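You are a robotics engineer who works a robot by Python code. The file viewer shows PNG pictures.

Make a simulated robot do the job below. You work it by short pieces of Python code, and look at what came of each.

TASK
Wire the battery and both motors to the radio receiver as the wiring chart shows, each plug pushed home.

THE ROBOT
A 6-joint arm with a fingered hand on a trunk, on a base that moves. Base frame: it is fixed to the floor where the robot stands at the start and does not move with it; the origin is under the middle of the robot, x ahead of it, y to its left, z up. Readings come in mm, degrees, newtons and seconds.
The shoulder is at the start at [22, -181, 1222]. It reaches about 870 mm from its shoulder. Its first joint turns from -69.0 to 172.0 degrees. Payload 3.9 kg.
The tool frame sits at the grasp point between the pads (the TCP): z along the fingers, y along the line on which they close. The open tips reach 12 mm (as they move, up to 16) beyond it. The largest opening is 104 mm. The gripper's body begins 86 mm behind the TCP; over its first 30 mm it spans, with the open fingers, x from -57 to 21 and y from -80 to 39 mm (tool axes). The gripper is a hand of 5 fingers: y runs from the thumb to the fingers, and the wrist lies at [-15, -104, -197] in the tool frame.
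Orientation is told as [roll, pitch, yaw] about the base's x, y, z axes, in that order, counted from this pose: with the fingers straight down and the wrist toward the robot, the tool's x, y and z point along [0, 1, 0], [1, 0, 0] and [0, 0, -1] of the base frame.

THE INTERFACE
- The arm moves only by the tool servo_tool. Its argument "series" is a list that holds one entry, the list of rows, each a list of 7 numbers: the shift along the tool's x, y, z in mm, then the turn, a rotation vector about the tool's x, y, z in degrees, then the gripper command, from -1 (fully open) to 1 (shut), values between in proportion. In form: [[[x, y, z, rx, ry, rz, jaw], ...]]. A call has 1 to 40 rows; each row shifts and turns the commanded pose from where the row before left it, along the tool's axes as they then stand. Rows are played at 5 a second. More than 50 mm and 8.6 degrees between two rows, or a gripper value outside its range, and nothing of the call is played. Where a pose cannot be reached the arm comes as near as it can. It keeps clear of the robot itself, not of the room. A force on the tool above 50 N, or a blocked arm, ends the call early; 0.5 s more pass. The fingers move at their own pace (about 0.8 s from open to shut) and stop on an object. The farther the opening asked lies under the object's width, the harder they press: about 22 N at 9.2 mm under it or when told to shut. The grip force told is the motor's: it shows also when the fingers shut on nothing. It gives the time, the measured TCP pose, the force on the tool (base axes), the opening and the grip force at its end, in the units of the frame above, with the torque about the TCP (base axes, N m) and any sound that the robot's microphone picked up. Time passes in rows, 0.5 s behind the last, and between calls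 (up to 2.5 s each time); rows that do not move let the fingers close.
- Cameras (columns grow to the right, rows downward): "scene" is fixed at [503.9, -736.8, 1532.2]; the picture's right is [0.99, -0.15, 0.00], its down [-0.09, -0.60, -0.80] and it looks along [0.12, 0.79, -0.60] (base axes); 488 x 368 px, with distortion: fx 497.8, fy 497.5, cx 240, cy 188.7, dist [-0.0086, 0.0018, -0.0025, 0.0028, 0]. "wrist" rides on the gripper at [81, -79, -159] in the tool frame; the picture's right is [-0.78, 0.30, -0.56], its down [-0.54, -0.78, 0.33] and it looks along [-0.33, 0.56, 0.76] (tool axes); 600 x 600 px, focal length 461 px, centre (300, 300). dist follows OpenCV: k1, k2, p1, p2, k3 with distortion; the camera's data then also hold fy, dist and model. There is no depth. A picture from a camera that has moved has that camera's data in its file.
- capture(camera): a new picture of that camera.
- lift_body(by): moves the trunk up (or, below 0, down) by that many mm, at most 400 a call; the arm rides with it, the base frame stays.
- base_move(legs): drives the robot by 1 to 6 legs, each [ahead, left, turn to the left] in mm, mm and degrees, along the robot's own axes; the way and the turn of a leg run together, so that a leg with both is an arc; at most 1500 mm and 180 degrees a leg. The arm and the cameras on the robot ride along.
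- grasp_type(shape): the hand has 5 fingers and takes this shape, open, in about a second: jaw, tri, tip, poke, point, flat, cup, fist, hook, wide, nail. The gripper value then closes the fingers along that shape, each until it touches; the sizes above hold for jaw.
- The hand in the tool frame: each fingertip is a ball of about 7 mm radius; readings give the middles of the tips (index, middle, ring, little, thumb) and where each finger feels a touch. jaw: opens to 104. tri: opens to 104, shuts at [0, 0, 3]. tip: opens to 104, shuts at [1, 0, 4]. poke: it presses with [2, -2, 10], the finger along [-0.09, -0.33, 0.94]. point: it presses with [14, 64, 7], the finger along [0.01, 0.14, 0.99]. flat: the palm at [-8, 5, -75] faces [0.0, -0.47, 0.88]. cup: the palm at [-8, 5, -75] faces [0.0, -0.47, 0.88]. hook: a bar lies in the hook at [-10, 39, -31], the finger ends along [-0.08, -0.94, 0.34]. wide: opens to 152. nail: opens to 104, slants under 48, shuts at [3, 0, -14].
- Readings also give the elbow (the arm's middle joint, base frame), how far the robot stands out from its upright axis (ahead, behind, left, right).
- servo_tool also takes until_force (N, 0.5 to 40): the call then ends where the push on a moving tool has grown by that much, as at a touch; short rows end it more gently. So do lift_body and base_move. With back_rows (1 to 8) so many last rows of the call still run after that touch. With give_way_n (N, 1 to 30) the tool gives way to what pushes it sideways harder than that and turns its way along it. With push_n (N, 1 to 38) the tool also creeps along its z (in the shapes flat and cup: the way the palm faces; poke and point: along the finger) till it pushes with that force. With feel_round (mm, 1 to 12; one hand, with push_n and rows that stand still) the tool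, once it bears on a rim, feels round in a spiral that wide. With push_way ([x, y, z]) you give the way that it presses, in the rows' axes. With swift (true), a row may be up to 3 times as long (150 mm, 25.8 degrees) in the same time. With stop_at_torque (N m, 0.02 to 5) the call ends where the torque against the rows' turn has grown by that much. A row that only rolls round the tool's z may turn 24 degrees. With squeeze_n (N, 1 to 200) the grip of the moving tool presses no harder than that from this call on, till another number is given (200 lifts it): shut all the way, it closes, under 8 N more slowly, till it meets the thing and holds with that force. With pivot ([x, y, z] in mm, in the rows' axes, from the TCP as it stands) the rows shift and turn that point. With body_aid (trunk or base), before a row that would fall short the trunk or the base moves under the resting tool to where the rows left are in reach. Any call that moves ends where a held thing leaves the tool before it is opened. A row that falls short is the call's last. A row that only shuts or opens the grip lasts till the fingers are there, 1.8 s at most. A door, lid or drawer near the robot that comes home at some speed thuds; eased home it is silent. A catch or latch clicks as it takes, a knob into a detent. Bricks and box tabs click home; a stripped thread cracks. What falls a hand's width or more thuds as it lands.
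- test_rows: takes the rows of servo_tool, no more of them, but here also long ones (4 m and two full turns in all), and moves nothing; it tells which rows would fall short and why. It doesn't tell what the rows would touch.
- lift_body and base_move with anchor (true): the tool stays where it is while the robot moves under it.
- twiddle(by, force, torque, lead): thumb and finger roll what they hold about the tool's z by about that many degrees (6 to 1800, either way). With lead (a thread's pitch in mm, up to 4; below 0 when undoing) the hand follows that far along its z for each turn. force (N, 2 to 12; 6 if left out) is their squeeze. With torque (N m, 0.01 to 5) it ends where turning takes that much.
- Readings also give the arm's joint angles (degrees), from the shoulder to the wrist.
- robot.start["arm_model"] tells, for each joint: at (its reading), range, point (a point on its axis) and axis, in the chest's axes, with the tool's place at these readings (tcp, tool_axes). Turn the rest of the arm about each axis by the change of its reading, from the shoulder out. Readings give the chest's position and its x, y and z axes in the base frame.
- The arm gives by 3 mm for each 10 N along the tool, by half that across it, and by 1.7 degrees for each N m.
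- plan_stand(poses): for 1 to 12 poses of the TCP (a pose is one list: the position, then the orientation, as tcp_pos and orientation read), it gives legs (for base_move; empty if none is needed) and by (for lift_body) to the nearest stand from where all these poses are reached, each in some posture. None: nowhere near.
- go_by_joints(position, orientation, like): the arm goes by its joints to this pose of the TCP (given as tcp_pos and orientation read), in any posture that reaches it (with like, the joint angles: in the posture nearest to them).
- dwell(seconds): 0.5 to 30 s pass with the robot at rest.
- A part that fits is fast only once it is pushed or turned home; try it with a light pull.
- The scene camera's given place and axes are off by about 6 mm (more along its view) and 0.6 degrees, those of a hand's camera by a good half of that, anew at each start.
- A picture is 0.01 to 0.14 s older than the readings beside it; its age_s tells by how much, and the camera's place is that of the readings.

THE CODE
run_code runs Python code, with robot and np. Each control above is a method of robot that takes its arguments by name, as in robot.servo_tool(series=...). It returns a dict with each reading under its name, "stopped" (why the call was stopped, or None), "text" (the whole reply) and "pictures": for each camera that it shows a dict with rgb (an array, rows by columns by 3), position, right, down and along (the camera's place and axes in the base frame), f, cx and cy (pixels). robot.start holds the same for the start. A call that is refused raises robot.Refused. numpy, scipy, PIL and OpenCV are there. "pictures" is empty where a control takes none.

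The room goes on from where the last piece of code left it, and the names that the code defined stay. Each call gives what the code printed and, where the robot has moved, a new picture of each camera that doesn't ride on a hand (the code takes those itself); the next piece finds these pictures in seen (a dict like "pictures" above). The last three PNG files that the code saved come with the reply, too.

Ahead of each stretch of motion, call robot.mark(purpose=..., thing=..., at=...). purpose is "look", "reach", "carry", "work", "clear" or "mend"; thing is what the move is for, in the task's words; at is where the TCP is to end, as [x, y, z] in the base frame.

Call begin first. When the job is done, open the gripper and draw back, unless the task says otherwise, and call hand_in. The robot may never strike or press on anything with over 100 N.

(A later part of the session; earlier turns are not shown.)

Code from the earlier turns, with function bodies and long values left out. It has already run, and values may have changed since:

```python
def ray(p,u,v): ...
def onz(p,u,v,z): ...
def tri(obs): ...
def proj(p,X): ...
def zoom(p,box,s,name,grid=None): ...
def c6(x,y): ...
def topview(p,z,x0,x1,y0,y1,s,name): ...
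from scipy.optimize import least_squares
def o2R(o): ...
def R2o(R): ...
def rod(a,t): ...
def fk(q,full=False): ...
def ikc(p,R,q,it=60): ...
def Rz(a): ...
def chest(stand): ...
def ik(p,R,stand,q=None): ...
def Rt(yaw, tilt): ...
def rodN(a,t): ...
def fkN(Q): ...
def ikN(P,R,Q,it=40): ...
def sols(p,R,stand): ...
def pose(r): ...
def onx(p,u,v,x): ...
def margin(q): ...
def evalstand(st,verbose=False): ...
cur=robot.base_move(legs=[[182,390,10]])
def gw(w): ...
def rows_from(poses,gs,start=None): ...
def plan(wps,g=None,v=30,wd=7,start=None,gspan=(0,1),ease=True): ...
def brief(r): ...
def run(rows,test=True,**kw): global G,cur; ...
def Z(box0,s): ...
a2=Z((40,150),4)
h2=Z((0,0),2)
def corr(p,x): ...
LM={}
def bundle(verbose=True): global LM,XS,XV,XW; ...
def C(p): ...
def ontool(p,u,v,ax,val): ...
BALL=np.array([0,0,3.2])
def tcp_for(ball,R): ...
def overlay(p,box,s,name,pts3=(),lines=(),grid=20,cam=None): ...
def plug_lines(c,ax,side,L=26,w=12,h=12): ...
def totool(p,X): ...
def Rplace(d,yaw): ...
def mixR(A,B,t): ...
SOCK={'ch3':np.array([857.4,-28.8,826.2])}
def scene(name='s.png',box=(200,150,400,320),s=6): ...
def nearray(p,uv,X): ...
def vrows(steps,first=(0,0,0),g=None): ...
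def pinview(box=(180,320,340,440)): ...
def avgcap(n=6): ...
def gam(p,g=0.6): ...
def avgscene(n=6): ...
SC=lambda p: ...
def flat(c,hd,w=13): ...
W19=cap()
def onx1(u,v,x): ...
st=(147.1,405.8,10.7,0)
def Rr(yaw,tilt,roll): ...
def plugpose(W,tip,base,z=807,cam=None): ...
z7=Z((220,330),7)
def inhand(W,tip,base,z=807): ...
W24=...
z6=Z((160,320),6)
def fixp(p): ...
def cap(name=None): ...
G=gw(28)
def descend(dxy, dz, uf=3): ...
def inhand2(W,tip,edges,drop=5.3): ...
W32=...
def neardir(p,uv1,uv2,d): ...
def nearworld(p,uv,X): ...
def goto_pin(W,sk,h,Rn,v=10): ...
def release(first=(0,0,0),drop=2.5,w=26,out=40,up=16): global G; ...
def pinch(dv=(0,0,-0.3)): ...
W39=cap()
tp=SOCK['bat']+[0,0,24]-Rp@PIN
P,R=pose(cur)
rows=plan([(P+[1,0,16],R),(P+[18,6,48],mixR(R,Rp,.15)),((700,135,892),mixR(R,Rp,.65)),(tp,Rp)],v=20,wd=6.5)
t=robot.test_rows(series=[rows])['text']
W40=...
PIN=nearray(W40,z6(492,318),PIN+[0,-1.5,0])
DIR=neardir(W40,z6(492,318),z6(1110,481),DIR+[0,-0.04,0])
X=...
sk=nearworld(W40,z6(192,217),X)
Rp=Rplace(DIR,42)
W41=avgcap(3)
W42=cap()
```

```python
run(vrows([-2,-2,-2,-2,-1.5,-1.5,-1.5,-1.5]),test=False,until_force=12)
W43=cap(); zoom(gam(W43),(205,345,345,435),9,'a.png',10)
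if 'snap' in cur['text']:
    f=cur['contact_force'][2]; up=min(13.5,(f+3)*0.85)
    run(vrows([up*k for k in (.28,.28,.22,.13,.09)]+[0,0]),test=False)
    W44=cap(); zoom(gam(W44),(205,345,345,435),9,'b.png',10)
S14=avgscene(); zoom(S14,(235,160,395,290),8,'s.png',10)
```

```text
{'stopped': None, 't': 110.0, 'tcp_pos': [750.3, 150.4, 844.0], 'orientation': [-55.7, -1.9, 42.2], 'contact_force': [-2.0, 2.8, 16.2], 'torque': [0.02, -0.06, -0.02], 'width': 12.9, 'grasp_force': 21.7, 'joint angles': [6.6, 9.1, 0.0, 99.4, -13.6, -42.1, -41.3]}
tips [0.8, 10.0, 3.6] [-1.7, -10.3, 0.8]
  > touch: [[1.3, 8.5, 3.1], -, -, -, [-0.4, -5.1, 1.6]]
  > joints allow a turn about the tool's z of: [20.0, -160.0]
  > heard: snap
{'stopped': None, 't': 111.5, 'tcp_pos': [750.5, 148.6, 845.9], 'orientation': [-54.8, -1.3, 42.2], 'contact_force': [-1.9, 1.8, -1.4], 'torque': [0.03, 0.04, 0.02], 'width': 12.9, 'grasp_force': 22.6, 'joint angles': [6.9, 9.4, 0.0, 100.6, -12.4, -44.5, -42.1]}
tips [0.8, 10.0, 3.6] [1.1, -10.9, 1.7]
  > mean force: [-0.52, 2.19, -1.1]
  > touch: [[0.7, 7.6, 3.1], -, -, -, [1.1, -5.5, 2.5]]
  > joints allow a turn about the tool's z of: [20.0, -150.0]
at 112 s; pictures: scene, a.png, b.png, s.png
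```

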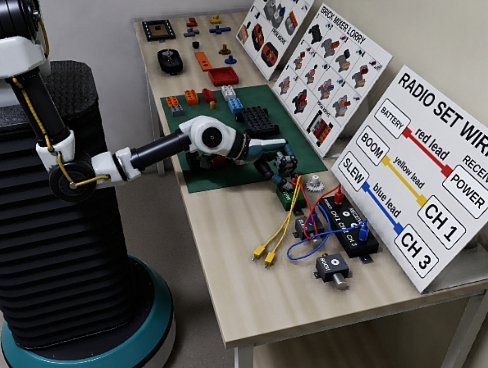

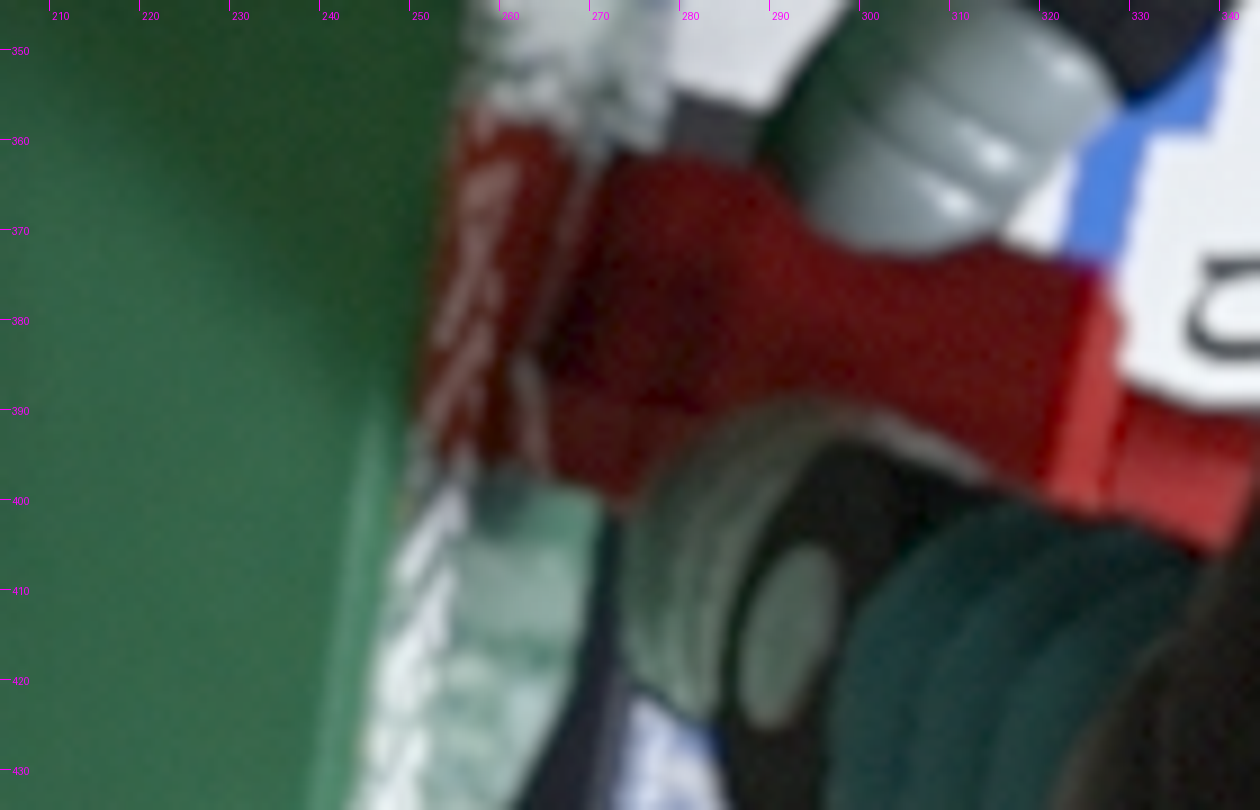

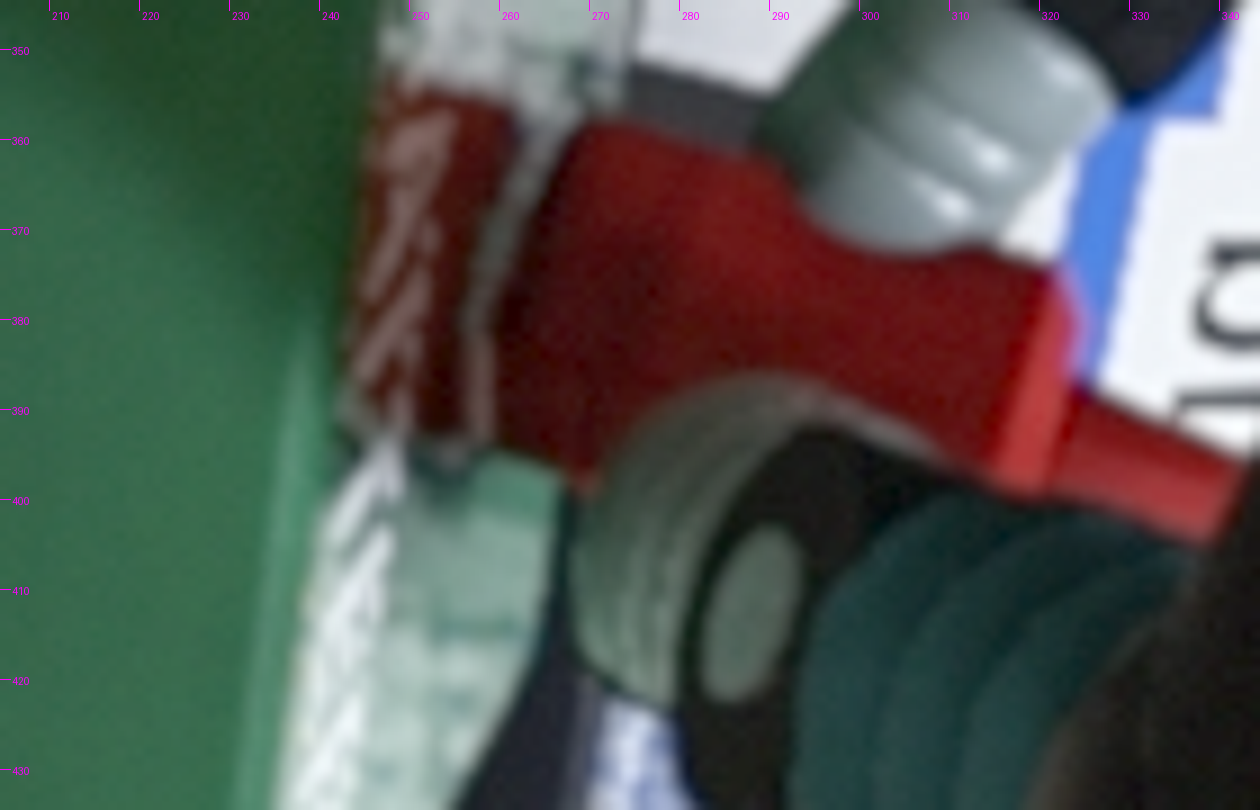

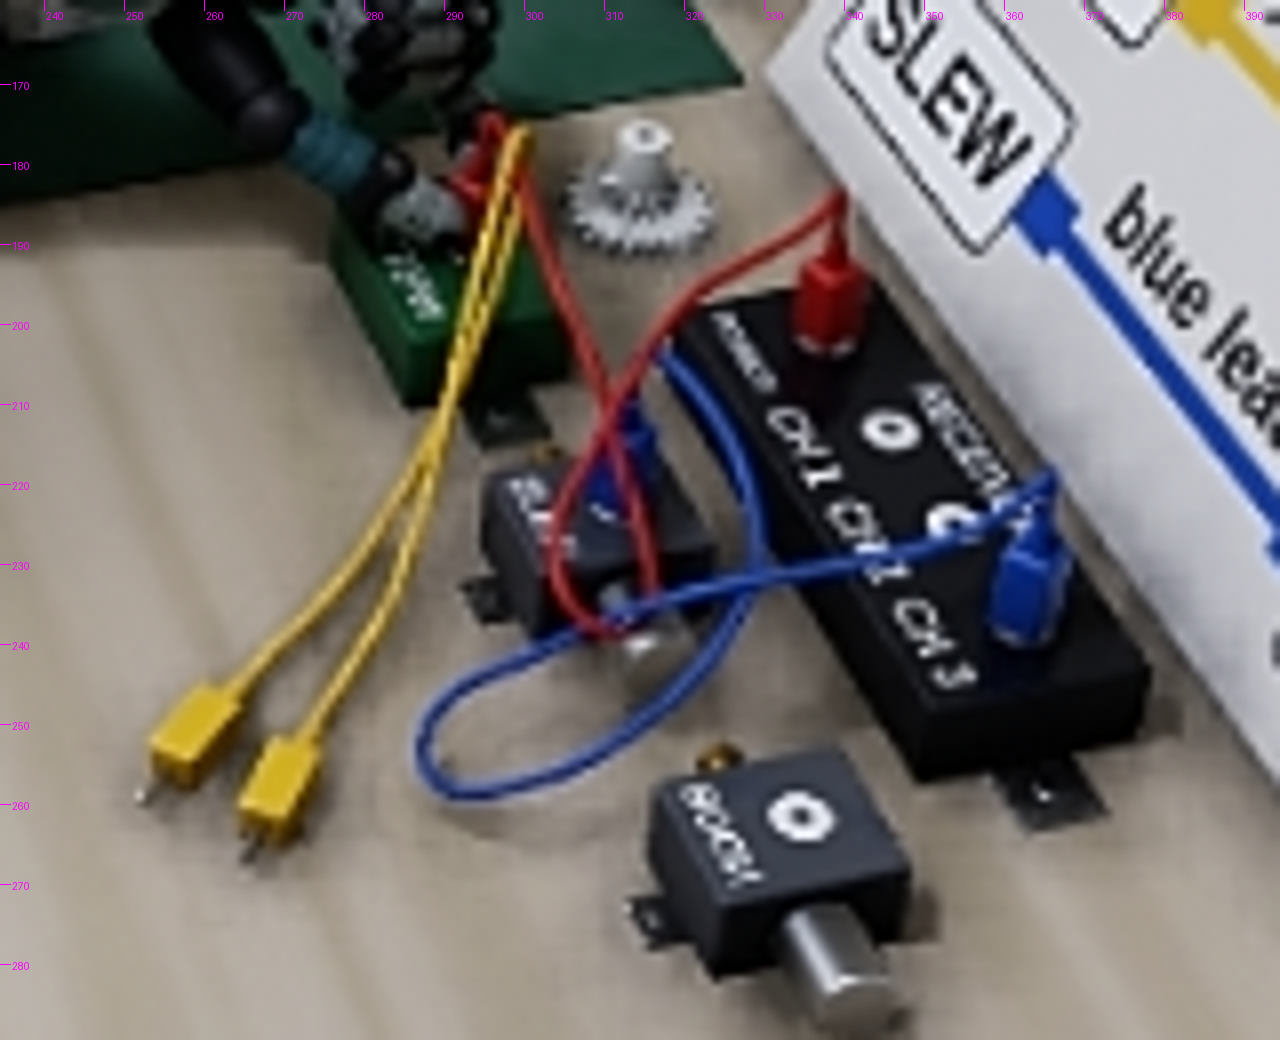

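```python
run(vrows([1.0,0.8,0,0]),test=False)
S14=avgscene()
z20=Z((245,235),20)
def sceneplug(S,tip,back,zz):
    a=onz(SC(S),*zz(*tip),807); b=onz(SC(S),*zz(*back),807); d=(a-b)/np.linalg.norm(a-b); hd=np.degrees(np.arctan2(d[1],d[0])); c=(a+b)/2-d*1.5; print(a,b,round(np.linalg.norm(a-b),1),round(hd,1),c); return c,hd
z8=Z((235,160),8)
y1c,y1h=sceneplug(S14,(138,800),(243,682),z8); y2c,y2h=sceneplug(S14,(245,862),(318,722),z8)
overlay(S14,(245,235,295,280),20,'s.png',[],flat(y1c,y1h)+flat(y2c,y2h),grid=10,cam=SC(S14))
for c_,h_ in ((y1c,y1h),(y2c,y2h)): print(sols(c_+[0,0,4],Rt(h_+90,-55),st))
for yaw in (-30,-40,-50): print(yaw,sols((849,50,845),Rt(yaw,35),st),sols((781,-87,845),Rt(yaw,35),st))
W45=cap('a.png')
```

```text
{'stopped': None, 't': 112.5, 'tcp_pos': [750.3, 147.2, 846.7], 'orientation': [-54.7, -1.2, 42.3], 'contact_force': [-0.8, 1.8, -5.1], 'torque': [-0.01, 0.03, 0.03], 'width': 12.9, 'grasp_force': 22.4, 'joint angles': [6.9, 9.5, 0.0, 100.9, -12.3, -44.8, -42.2]}
tips [0.8, 10.0, 3.6] [2.6, -10.7, 1.6]
  > mean force: [-0.07, 1.65, -4.2]
  > touch: [[0.8, 7.4, 2.6], -, -, -, [2.2, -5.7, 1.6]]
  > joints allow a turn about the tool's z of: [20.0, -150.0]
[627.48 -37.04 807.  ] [661.6    0.79 807.  ] 50.9 -132.1 [645.55 -17.01 807.  ]
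[649.97 -62.21 807.  ] [677.8  -16.77 807.  ] 53.3 -121.5 [664.67 -38.21 807.  ]
[[25, 14, 62, -49, -91, 29], [23, 26, 80, 140, 101, -165]]
[[22, 17, 66, -47, -82, 23], [20, 29, 83, 146, 92, -169]]
-30 [[32, 33, 65, 39, -49, 36], [34, 41, 44, -117, 41, -170]] [[23, 51, 61, 68, -45, 22], [28, 52, 33, -89, 44, 166]]
-40 [[29, 30, 69, 24, -49, 53], [31, 41, 53, -133, 41, -146]] [[16, 50, 69, 52, -41, 45], [20, 54, 44, -98, 36, -171]]
-50 [[28, 27, 70, 10, -50, 68], [29, 41, 61, -150, 45, -123]] [[13, 48, 73, 34, -41, 66], [16, 56, 53, -117, 33, -142]]
at 113 s; pictures: scene, s.png, a.png
```

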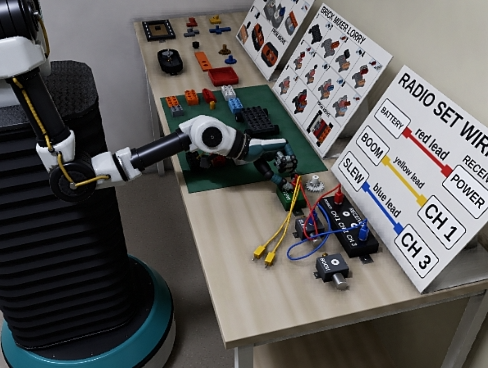

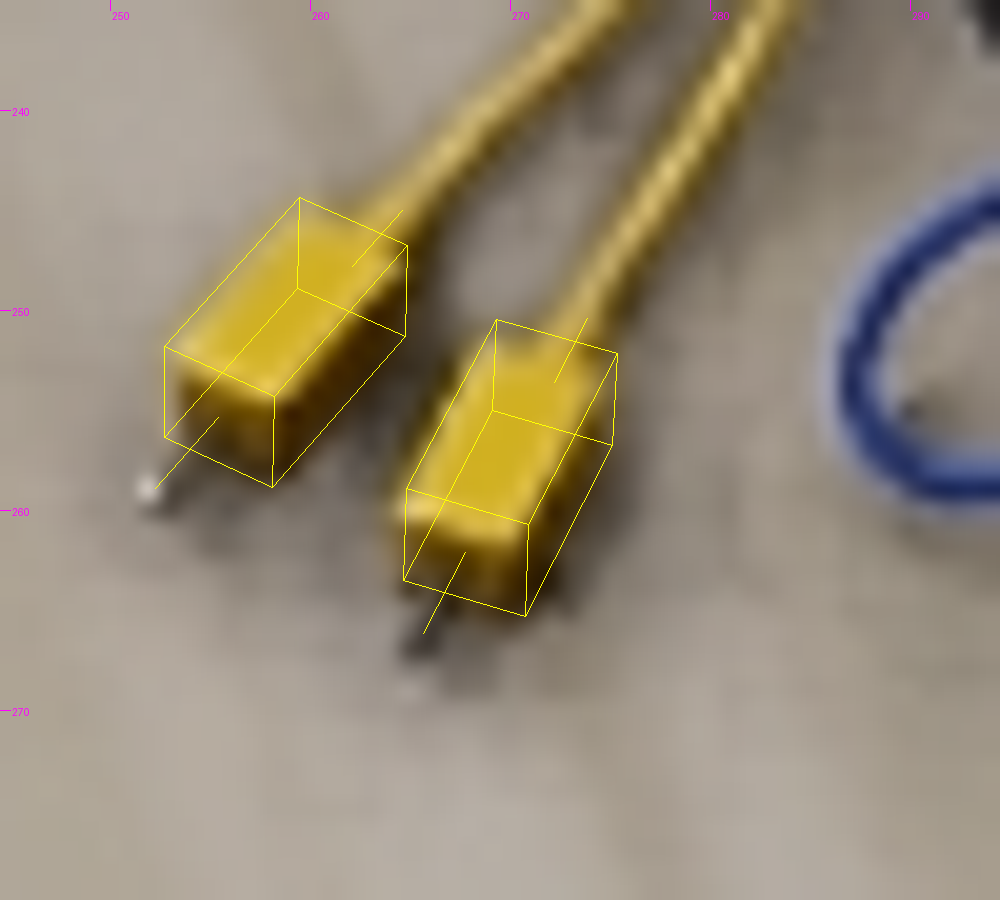

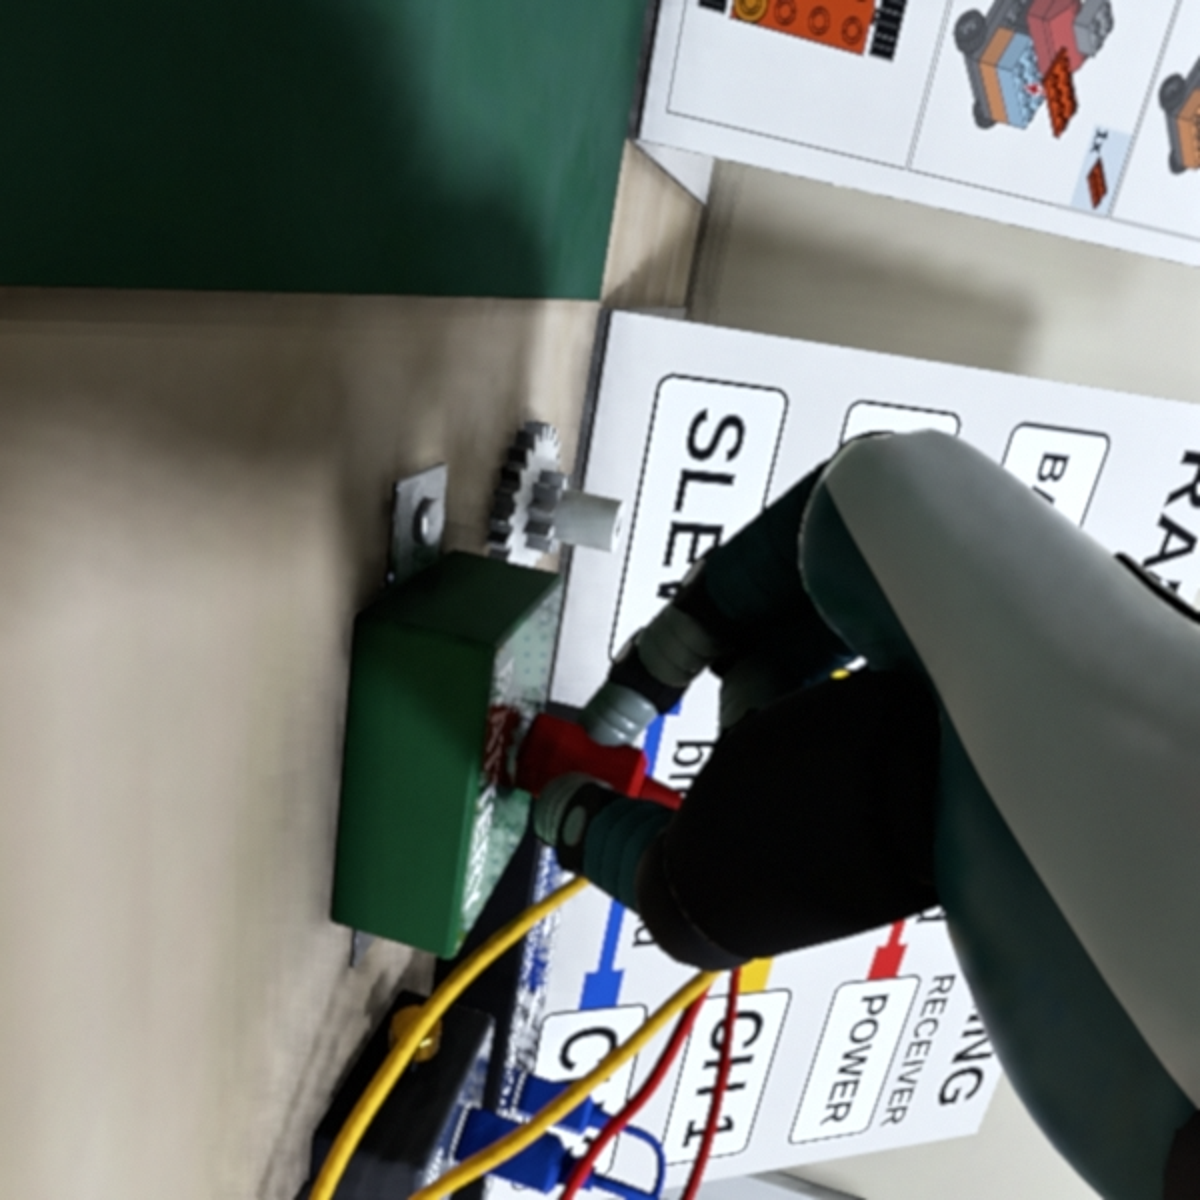

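```python
robot.mark(purpose='clear',thing='second red lead plug in BATTERY',at=[728,172,886])
release(first=(0,1.2,0),drop=3.5)
P,R=pose(cur); Rg=Rt(y1h+90,-50.5); ax=np.array([np.cos(np.radians(y1h)),np.sin(np.radians(y1h)),0]); nrm=np.array([-ax[1],ax[0],0]); print(ax,nrm,Rg[:,1])
tg=tcp_for((*(y1c-20*ax)[:2],838),Rg)
rows=plan([((690,125,912),mixR(R,Rg,.35)),((660,35,895),mixR(R,Rg,.85)),(tg,Rg)],g=gw(18),v=26,wd=7,gspan=(0.2,0.7))
t=robot.test_rows(series=[rows])['text']; print(len(rows),t[:60])
if t.startswith('every row'):
    robot.mark(purpose='reach',thing='yellow lead plug',at=tg.tolist())
    run(rows,test=False); W46=cap('a.png'); S15=scene()
    overlay(W46,(140,280,400,500),5,'b.png',[],flat(y1c,y1h)+flat(y2c+[-1,-2,0],y2h))
```

```text
{'stopped': None, 't': 115.0, 'tcp_pos': [728.8, 172.4, 887.3], 'orientation': [-55.0, -1.3, 42.2], 'contact_force': [-0.2, -0.2, -0.6], 'torque': [0.01, 0.01, 0.03], 'width': 24.3, 'grasp_force': 0.2, 'joint angles': [6.3, 4.7, 0.0, 110.5, -14.2, -53.2, -46.4]}
tips [1.0, 19.7, 3.7] [-0.2, -21.0, 3.1]
  > joints allow a turn about the tool's z of: [190.0, -140.0]
[-0.67 -0.74  0.  ] [ 0.74 -0.67  0.  ] [ 0.74 -0.67  0.  ]
15 every row is in reach
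fingertips at the last pose, as now be
{'stopped': None, 't': 118.7, 'tcp_pos': [659.5, 0.7, 841.4], 'orientation': [-50.8, 0.2, -42.1], 'contact_force': [0.3, -0.3, -0.3], 'torque': [0.02, -0.02, 0.02], 'width': 16.6, 'grasp_force': 0.0, 'joint angles': [26.8, 13.3, 0.0, 67.8, -47.6, -94.3, 25.7]}
tips [1.4, 15.8, 3.4] [0.0, -17.2, 2.5]
  > joints allow a turn about the tool's z of: [60.0, -120.0]
at 119 s; pictures: scene, a.png, s.png, b.png
```

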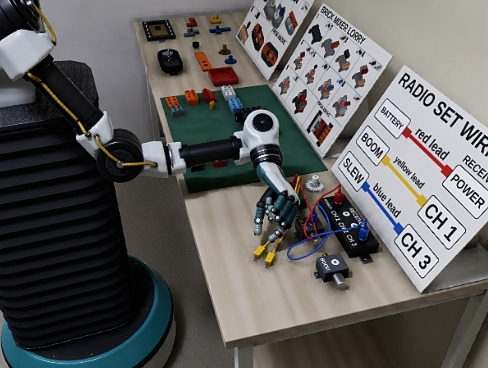

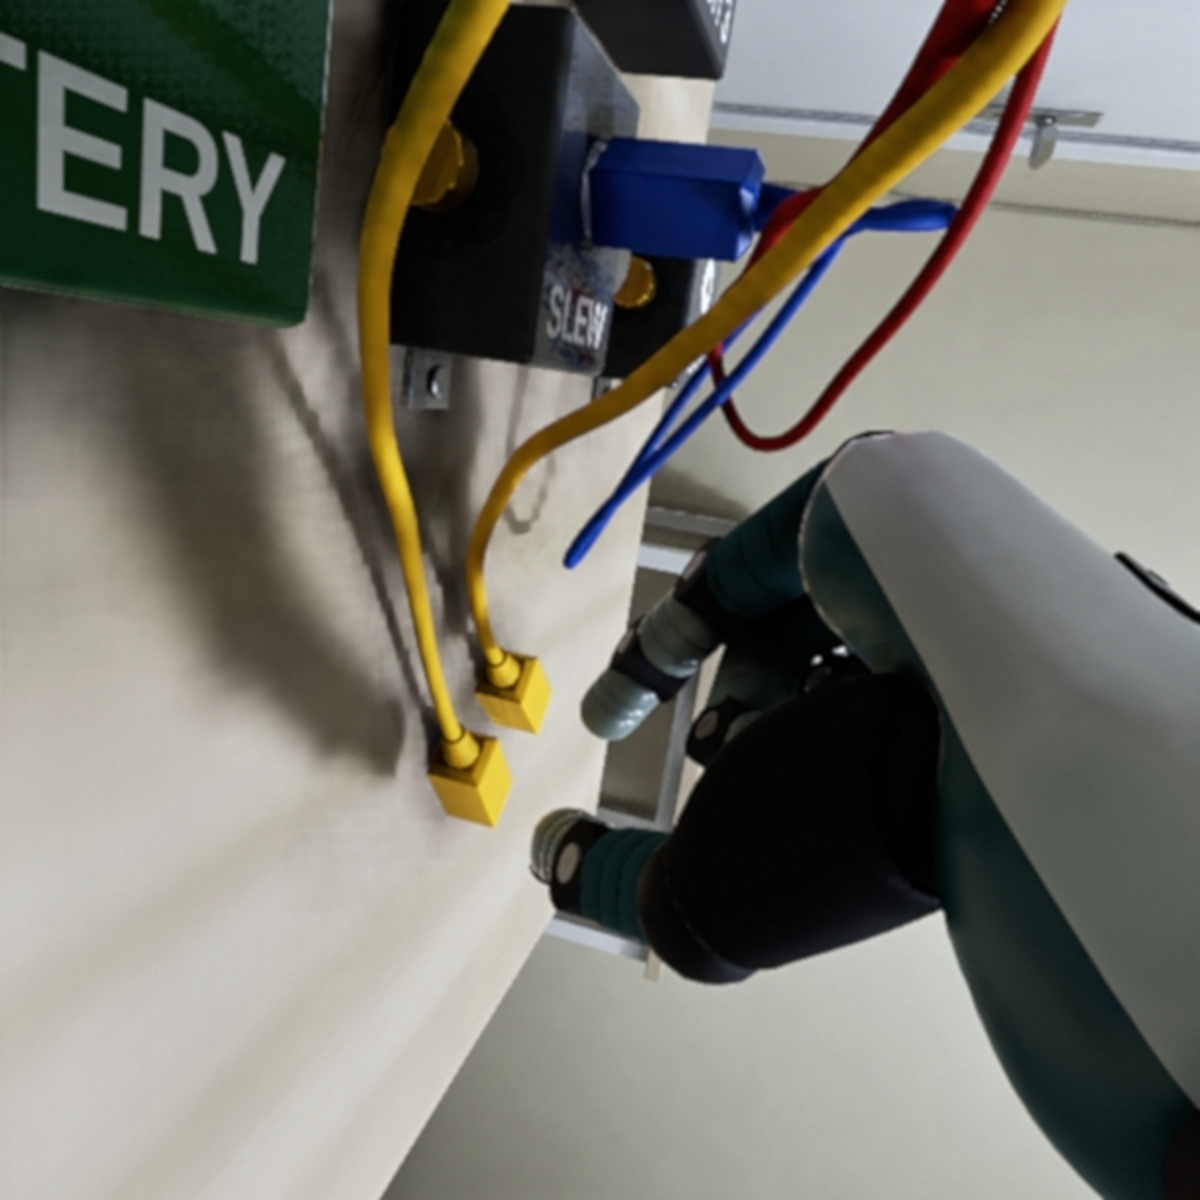

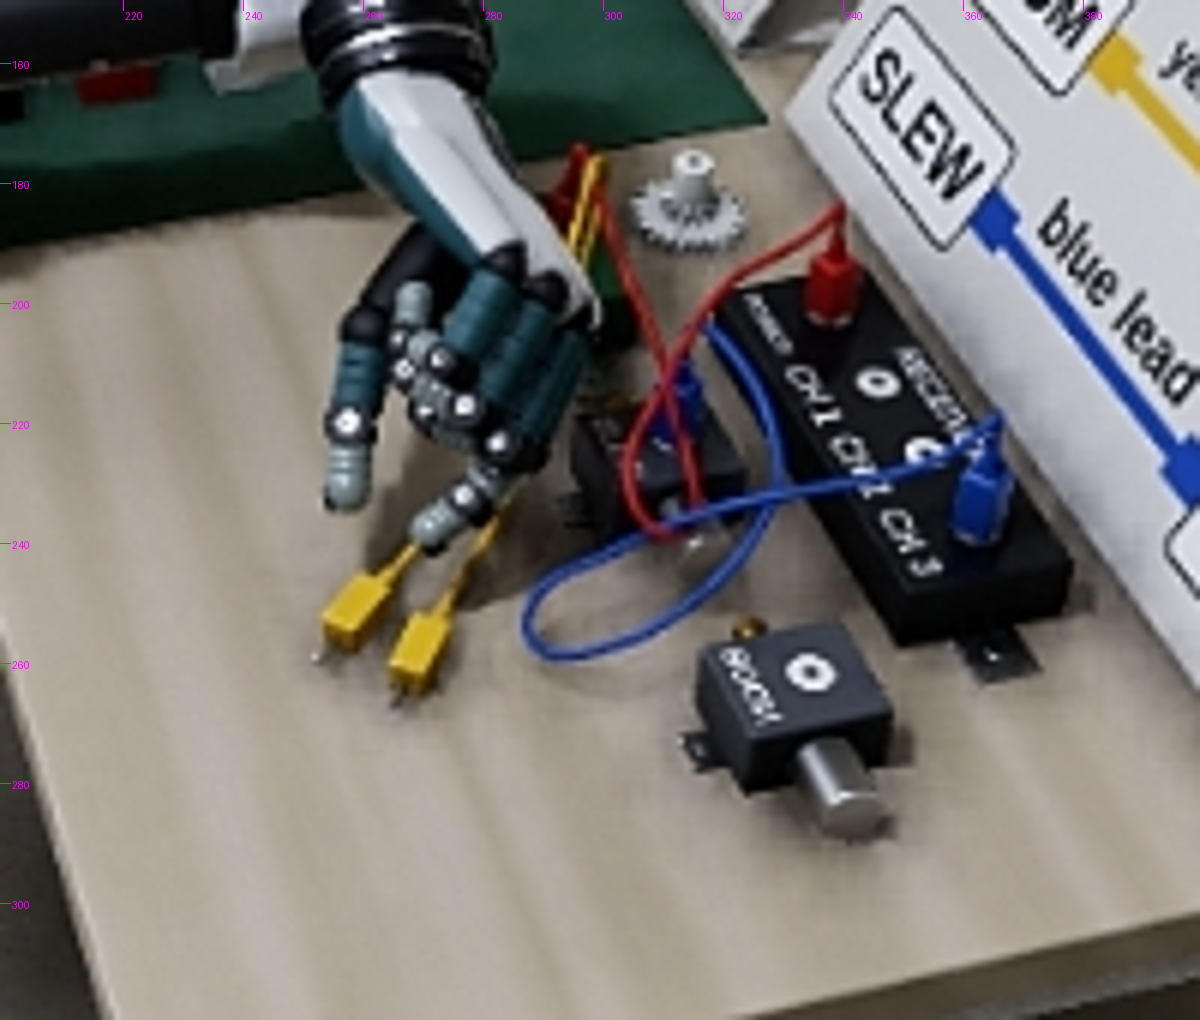

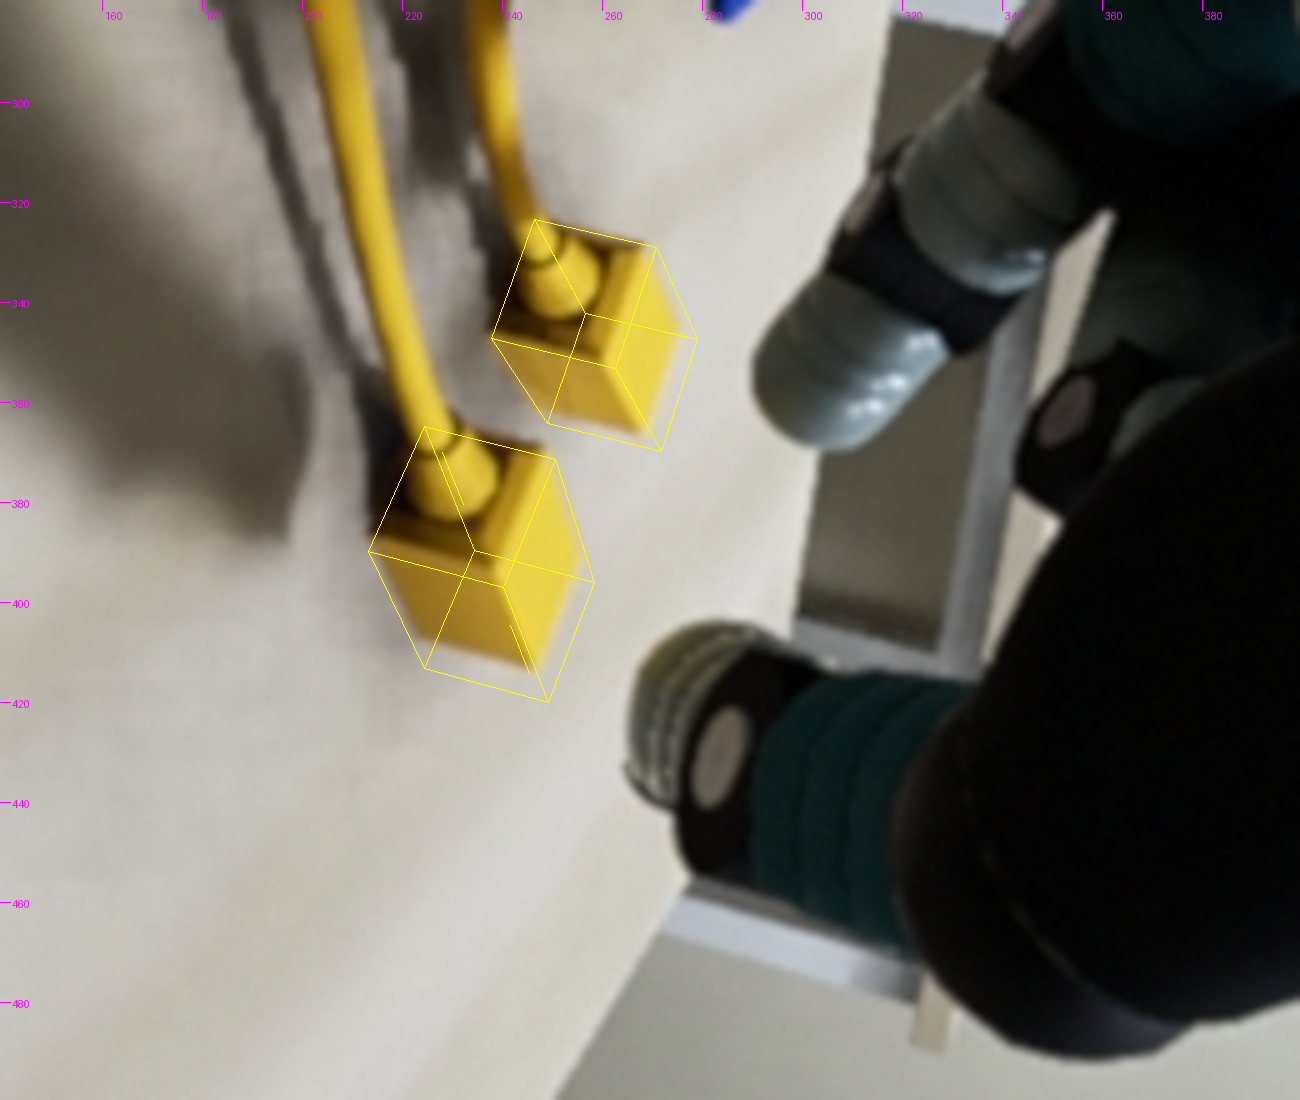

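```python
zb=Z((140,280),5)
# corners: (along: +1 front, side: +1 far/index side, up: +1 top)
def fitflat(W,corners,c0,h0,zz,L=24,w=13):
    def f(x):
        a=np.radians(x[2]); ax=np.array([np.cos(a),np.sin(a),0]); n=np.array([-ax[1],ax[0],0]); c=np.array([x[0],x[1],x[3]])
        r=[proj(C(W),c+i*ax*L/2+j*n*w/2+[0,0,k*w/2])-zz(*uv) for (i,j,k),uv in corners.items()]
        return np.r_[np.ravel(r)/0.7,(x[:2]-c0[:2])/1.5,(x[2]-h0)/3,(x[3]-807)/1.0]
    s=least_squares(f,[c0[0],c0[1],h0,807]); print('fit',s.x,np.round(s.fun,1)); return np.array([s.x[0],s.x[1],s.x[3]]),s.x[2]
y1f,y1hf=fitflat(W46,{(-1,-1,-1):(368,537),(-1,-1,1):(497,568),(-1,1,1):(546,445),(1,-1,1):(532,672),(1,1,1):(583,555),(1,-1,-1):(418,638)},y1c,y1h,zb)
B=W46['tcp']+W46['R']@BALL; print('ball rel',(B-y1f)@ax,(B-y1f)@nrm,B[2]-y1f[2])
```

```text
fit [ 647.02  -18.34 -131.18  805.36] [-1.6 -0.7 -0.2  0.6  0.5 -0.6  2.   0.6  0.5 -0.2 -0.5  0.7  1.  -0.9  0.3 -1.6]
ball rel -19.840940732901185 -0.36220465154103504 32.97157295960824
at 119 s; pictures: none, as the robot has not moved
```

```python
def slide_in(W,c,ax,al_end=-3.5,lat=0,uf=3.5,hs=None):
    nrm=np.array([-ax[1],ax[0],0]); Rn=W['R']; B=W['tcp']+W['R']@BALL; al=(B-c)@ax; h=B[2]-c[2]
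    seq=hs or [(al+0.5,h-5),(al+1,h-12),(al+2.5,h-19),(al+5,8.5),(-10.5,6.2),(-6.5,5.3),(al_end,4.8),(al_end,3.6),(al_end,2.4),(al_end,1.2),(al_end,0),(al_end,-1.2)]
    poses=[(tcp_for(c+a*ax+lat*nrm+[0,0,z],Rn),Rn) for a,z in seq]
    return run(rows_from(poses,[G]*len(poses),(W['tcp'],Rn)),test=False,until_force=uf)
slide_in(W46,y1f,ax,lat=-0.3)
W47=cap('a.png'); print('ball',W47['tcp']+W47['R']@BALL); zoom(W47,(200,290,380,470),6,'b.png',10); S16=scene(box=(235,205,305,285),s=12)
```

```text
{'stopped': "stopped in row 12: the force on the tool changed by as much as was asked; the commanded pose now lies on the row's line, as far along as the tool got", 't': 121.8, 'tcp_pos': [649.0, -10.8, 809.8], 'orientation': [-50.8, 0.2, -41.9], 'contact_force': [-0.1, 0.3, 1.1], 'torque': [0.0, -0.01, 0.0], 'width': 18.6, 'grasp_force': 0.2, 'joint angles': [24.0, 14.1, 0.0, 65.8, -46.5, -91.3, 29.3]}
tips [0.4, 15.9, 4.4] [0.0, -17.2, 2.5]
  > touch: [[3.1, 17.5, 11.9], -, -, -, -]
  > joints allow a turn about the tool's z of: [50.0, -110.0]
  > stopped in row 12: the force on the tool changed by as much as was asked; the commanded pose now lies on the row's line, as far along as the tool got
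ball [647.87 -14.32 807.22]
at 122 s; pictures: scene, a.png, b.png, s.png
```

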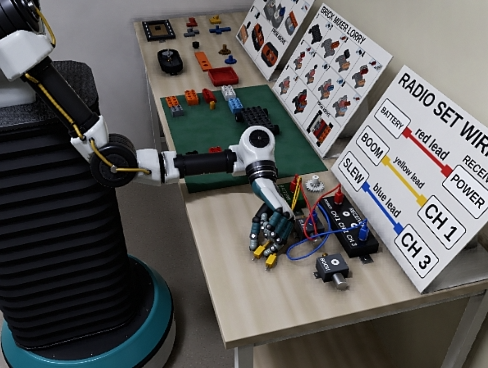

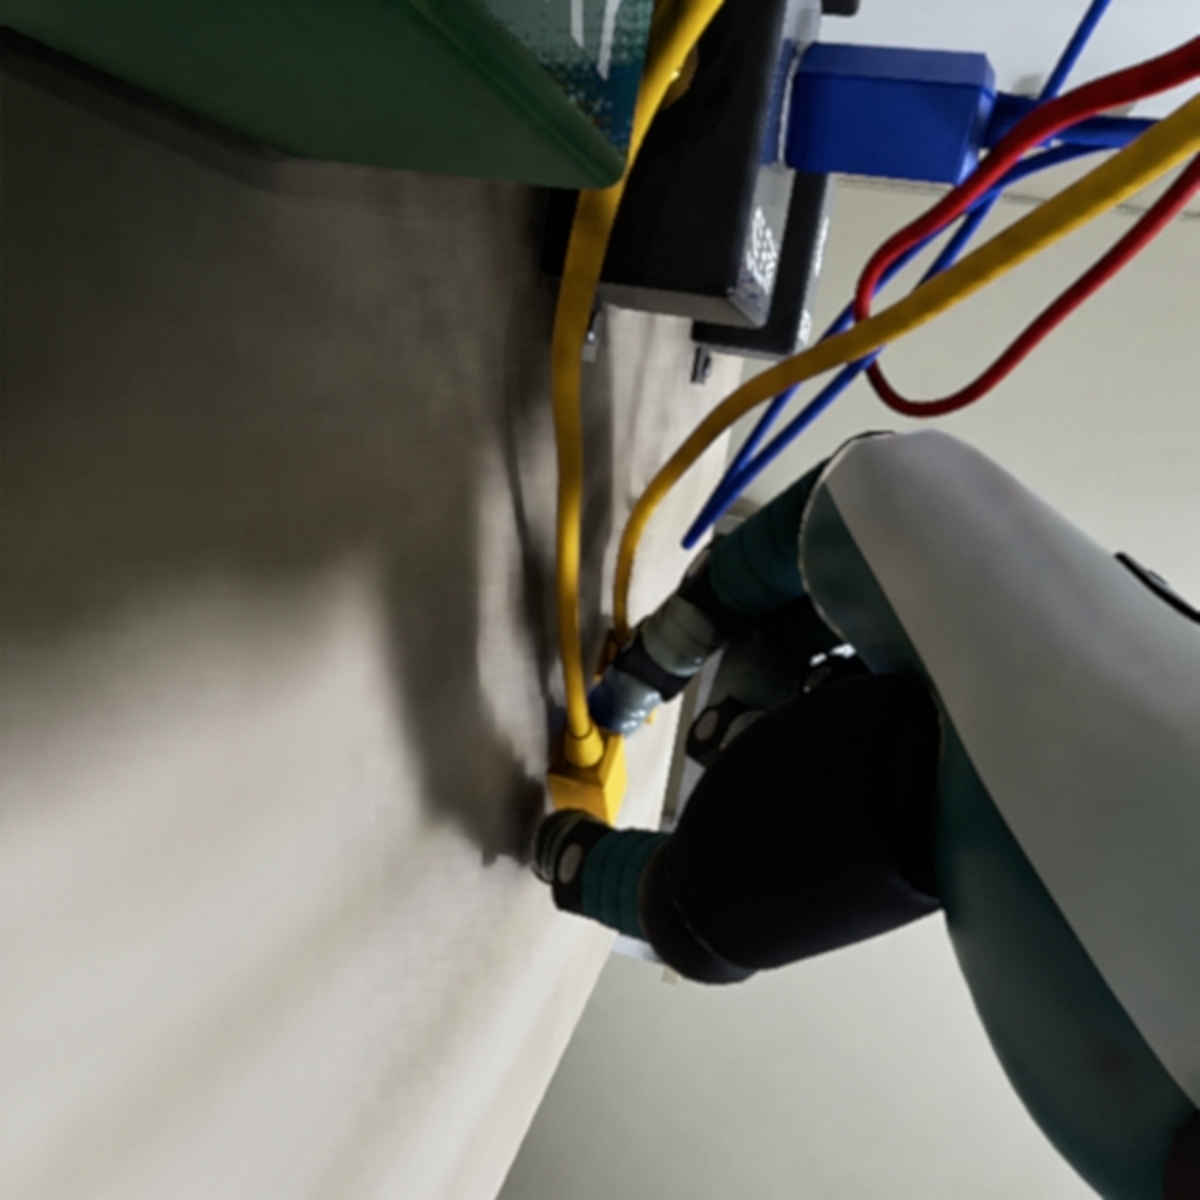

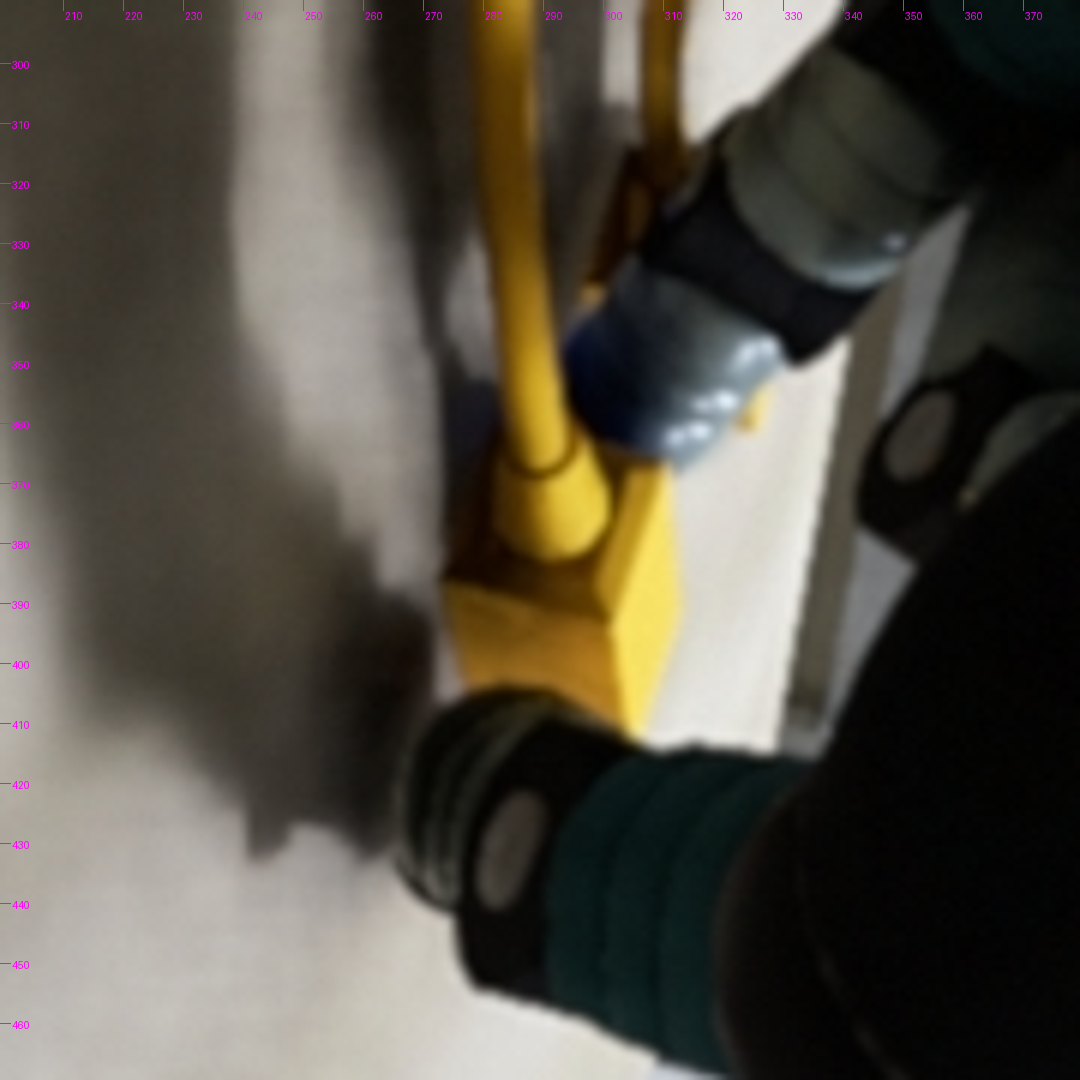

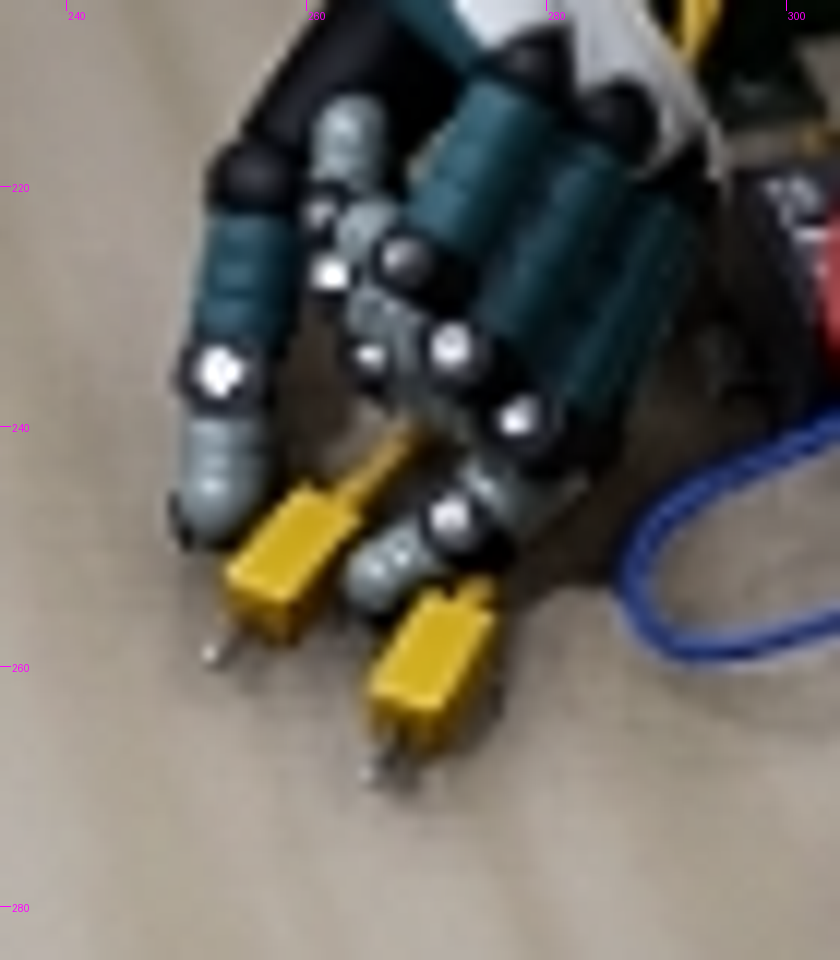

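```python
robot.mark(purpose='work',thing='yellow lead plug',at=cur['tcp_pos'])
pinch(dv=0.8*ax+[0,0,0.3])
W48=avgcap(3); zoom(gam(W48,.8),(250,335,340,425),12,'b.png',5); S17=avgscene(); zoom(S17,(240,228,285,273),22,'s.png',5)
print(W48['tcp'])
```

```text
{'stopped': None, 't': 123.2, 'tcp_pos': [648.8, -12.5, 810.3], 'orientation': [-50.8, 0.2, -41.9], 'contact_force': [0.3, 0.3, -0.4], 'torque': [0.01, 0.01, -0.03], 'width': 13.1, 'grasp_force': 9.9, 'joint angles': [23.9, 14.2, 0.0, 66.1, -46.3, -91.4, 29.2]}
tips [0.8, 10.2, 2.5] [0.3, -11.2, 2.4]
  > mean force: [0.02, -0.04, 0.57]
  > touch: [[1.1, 6.5, 2.8], -, -, -, [0.3, -5.6, 2.9]]
  > joints allow a turn about the tool's z of: [50.0, -120.0]
[649.52 -13.62 809.81]
at 123 s; pictures: scene, b.png, s.png
```

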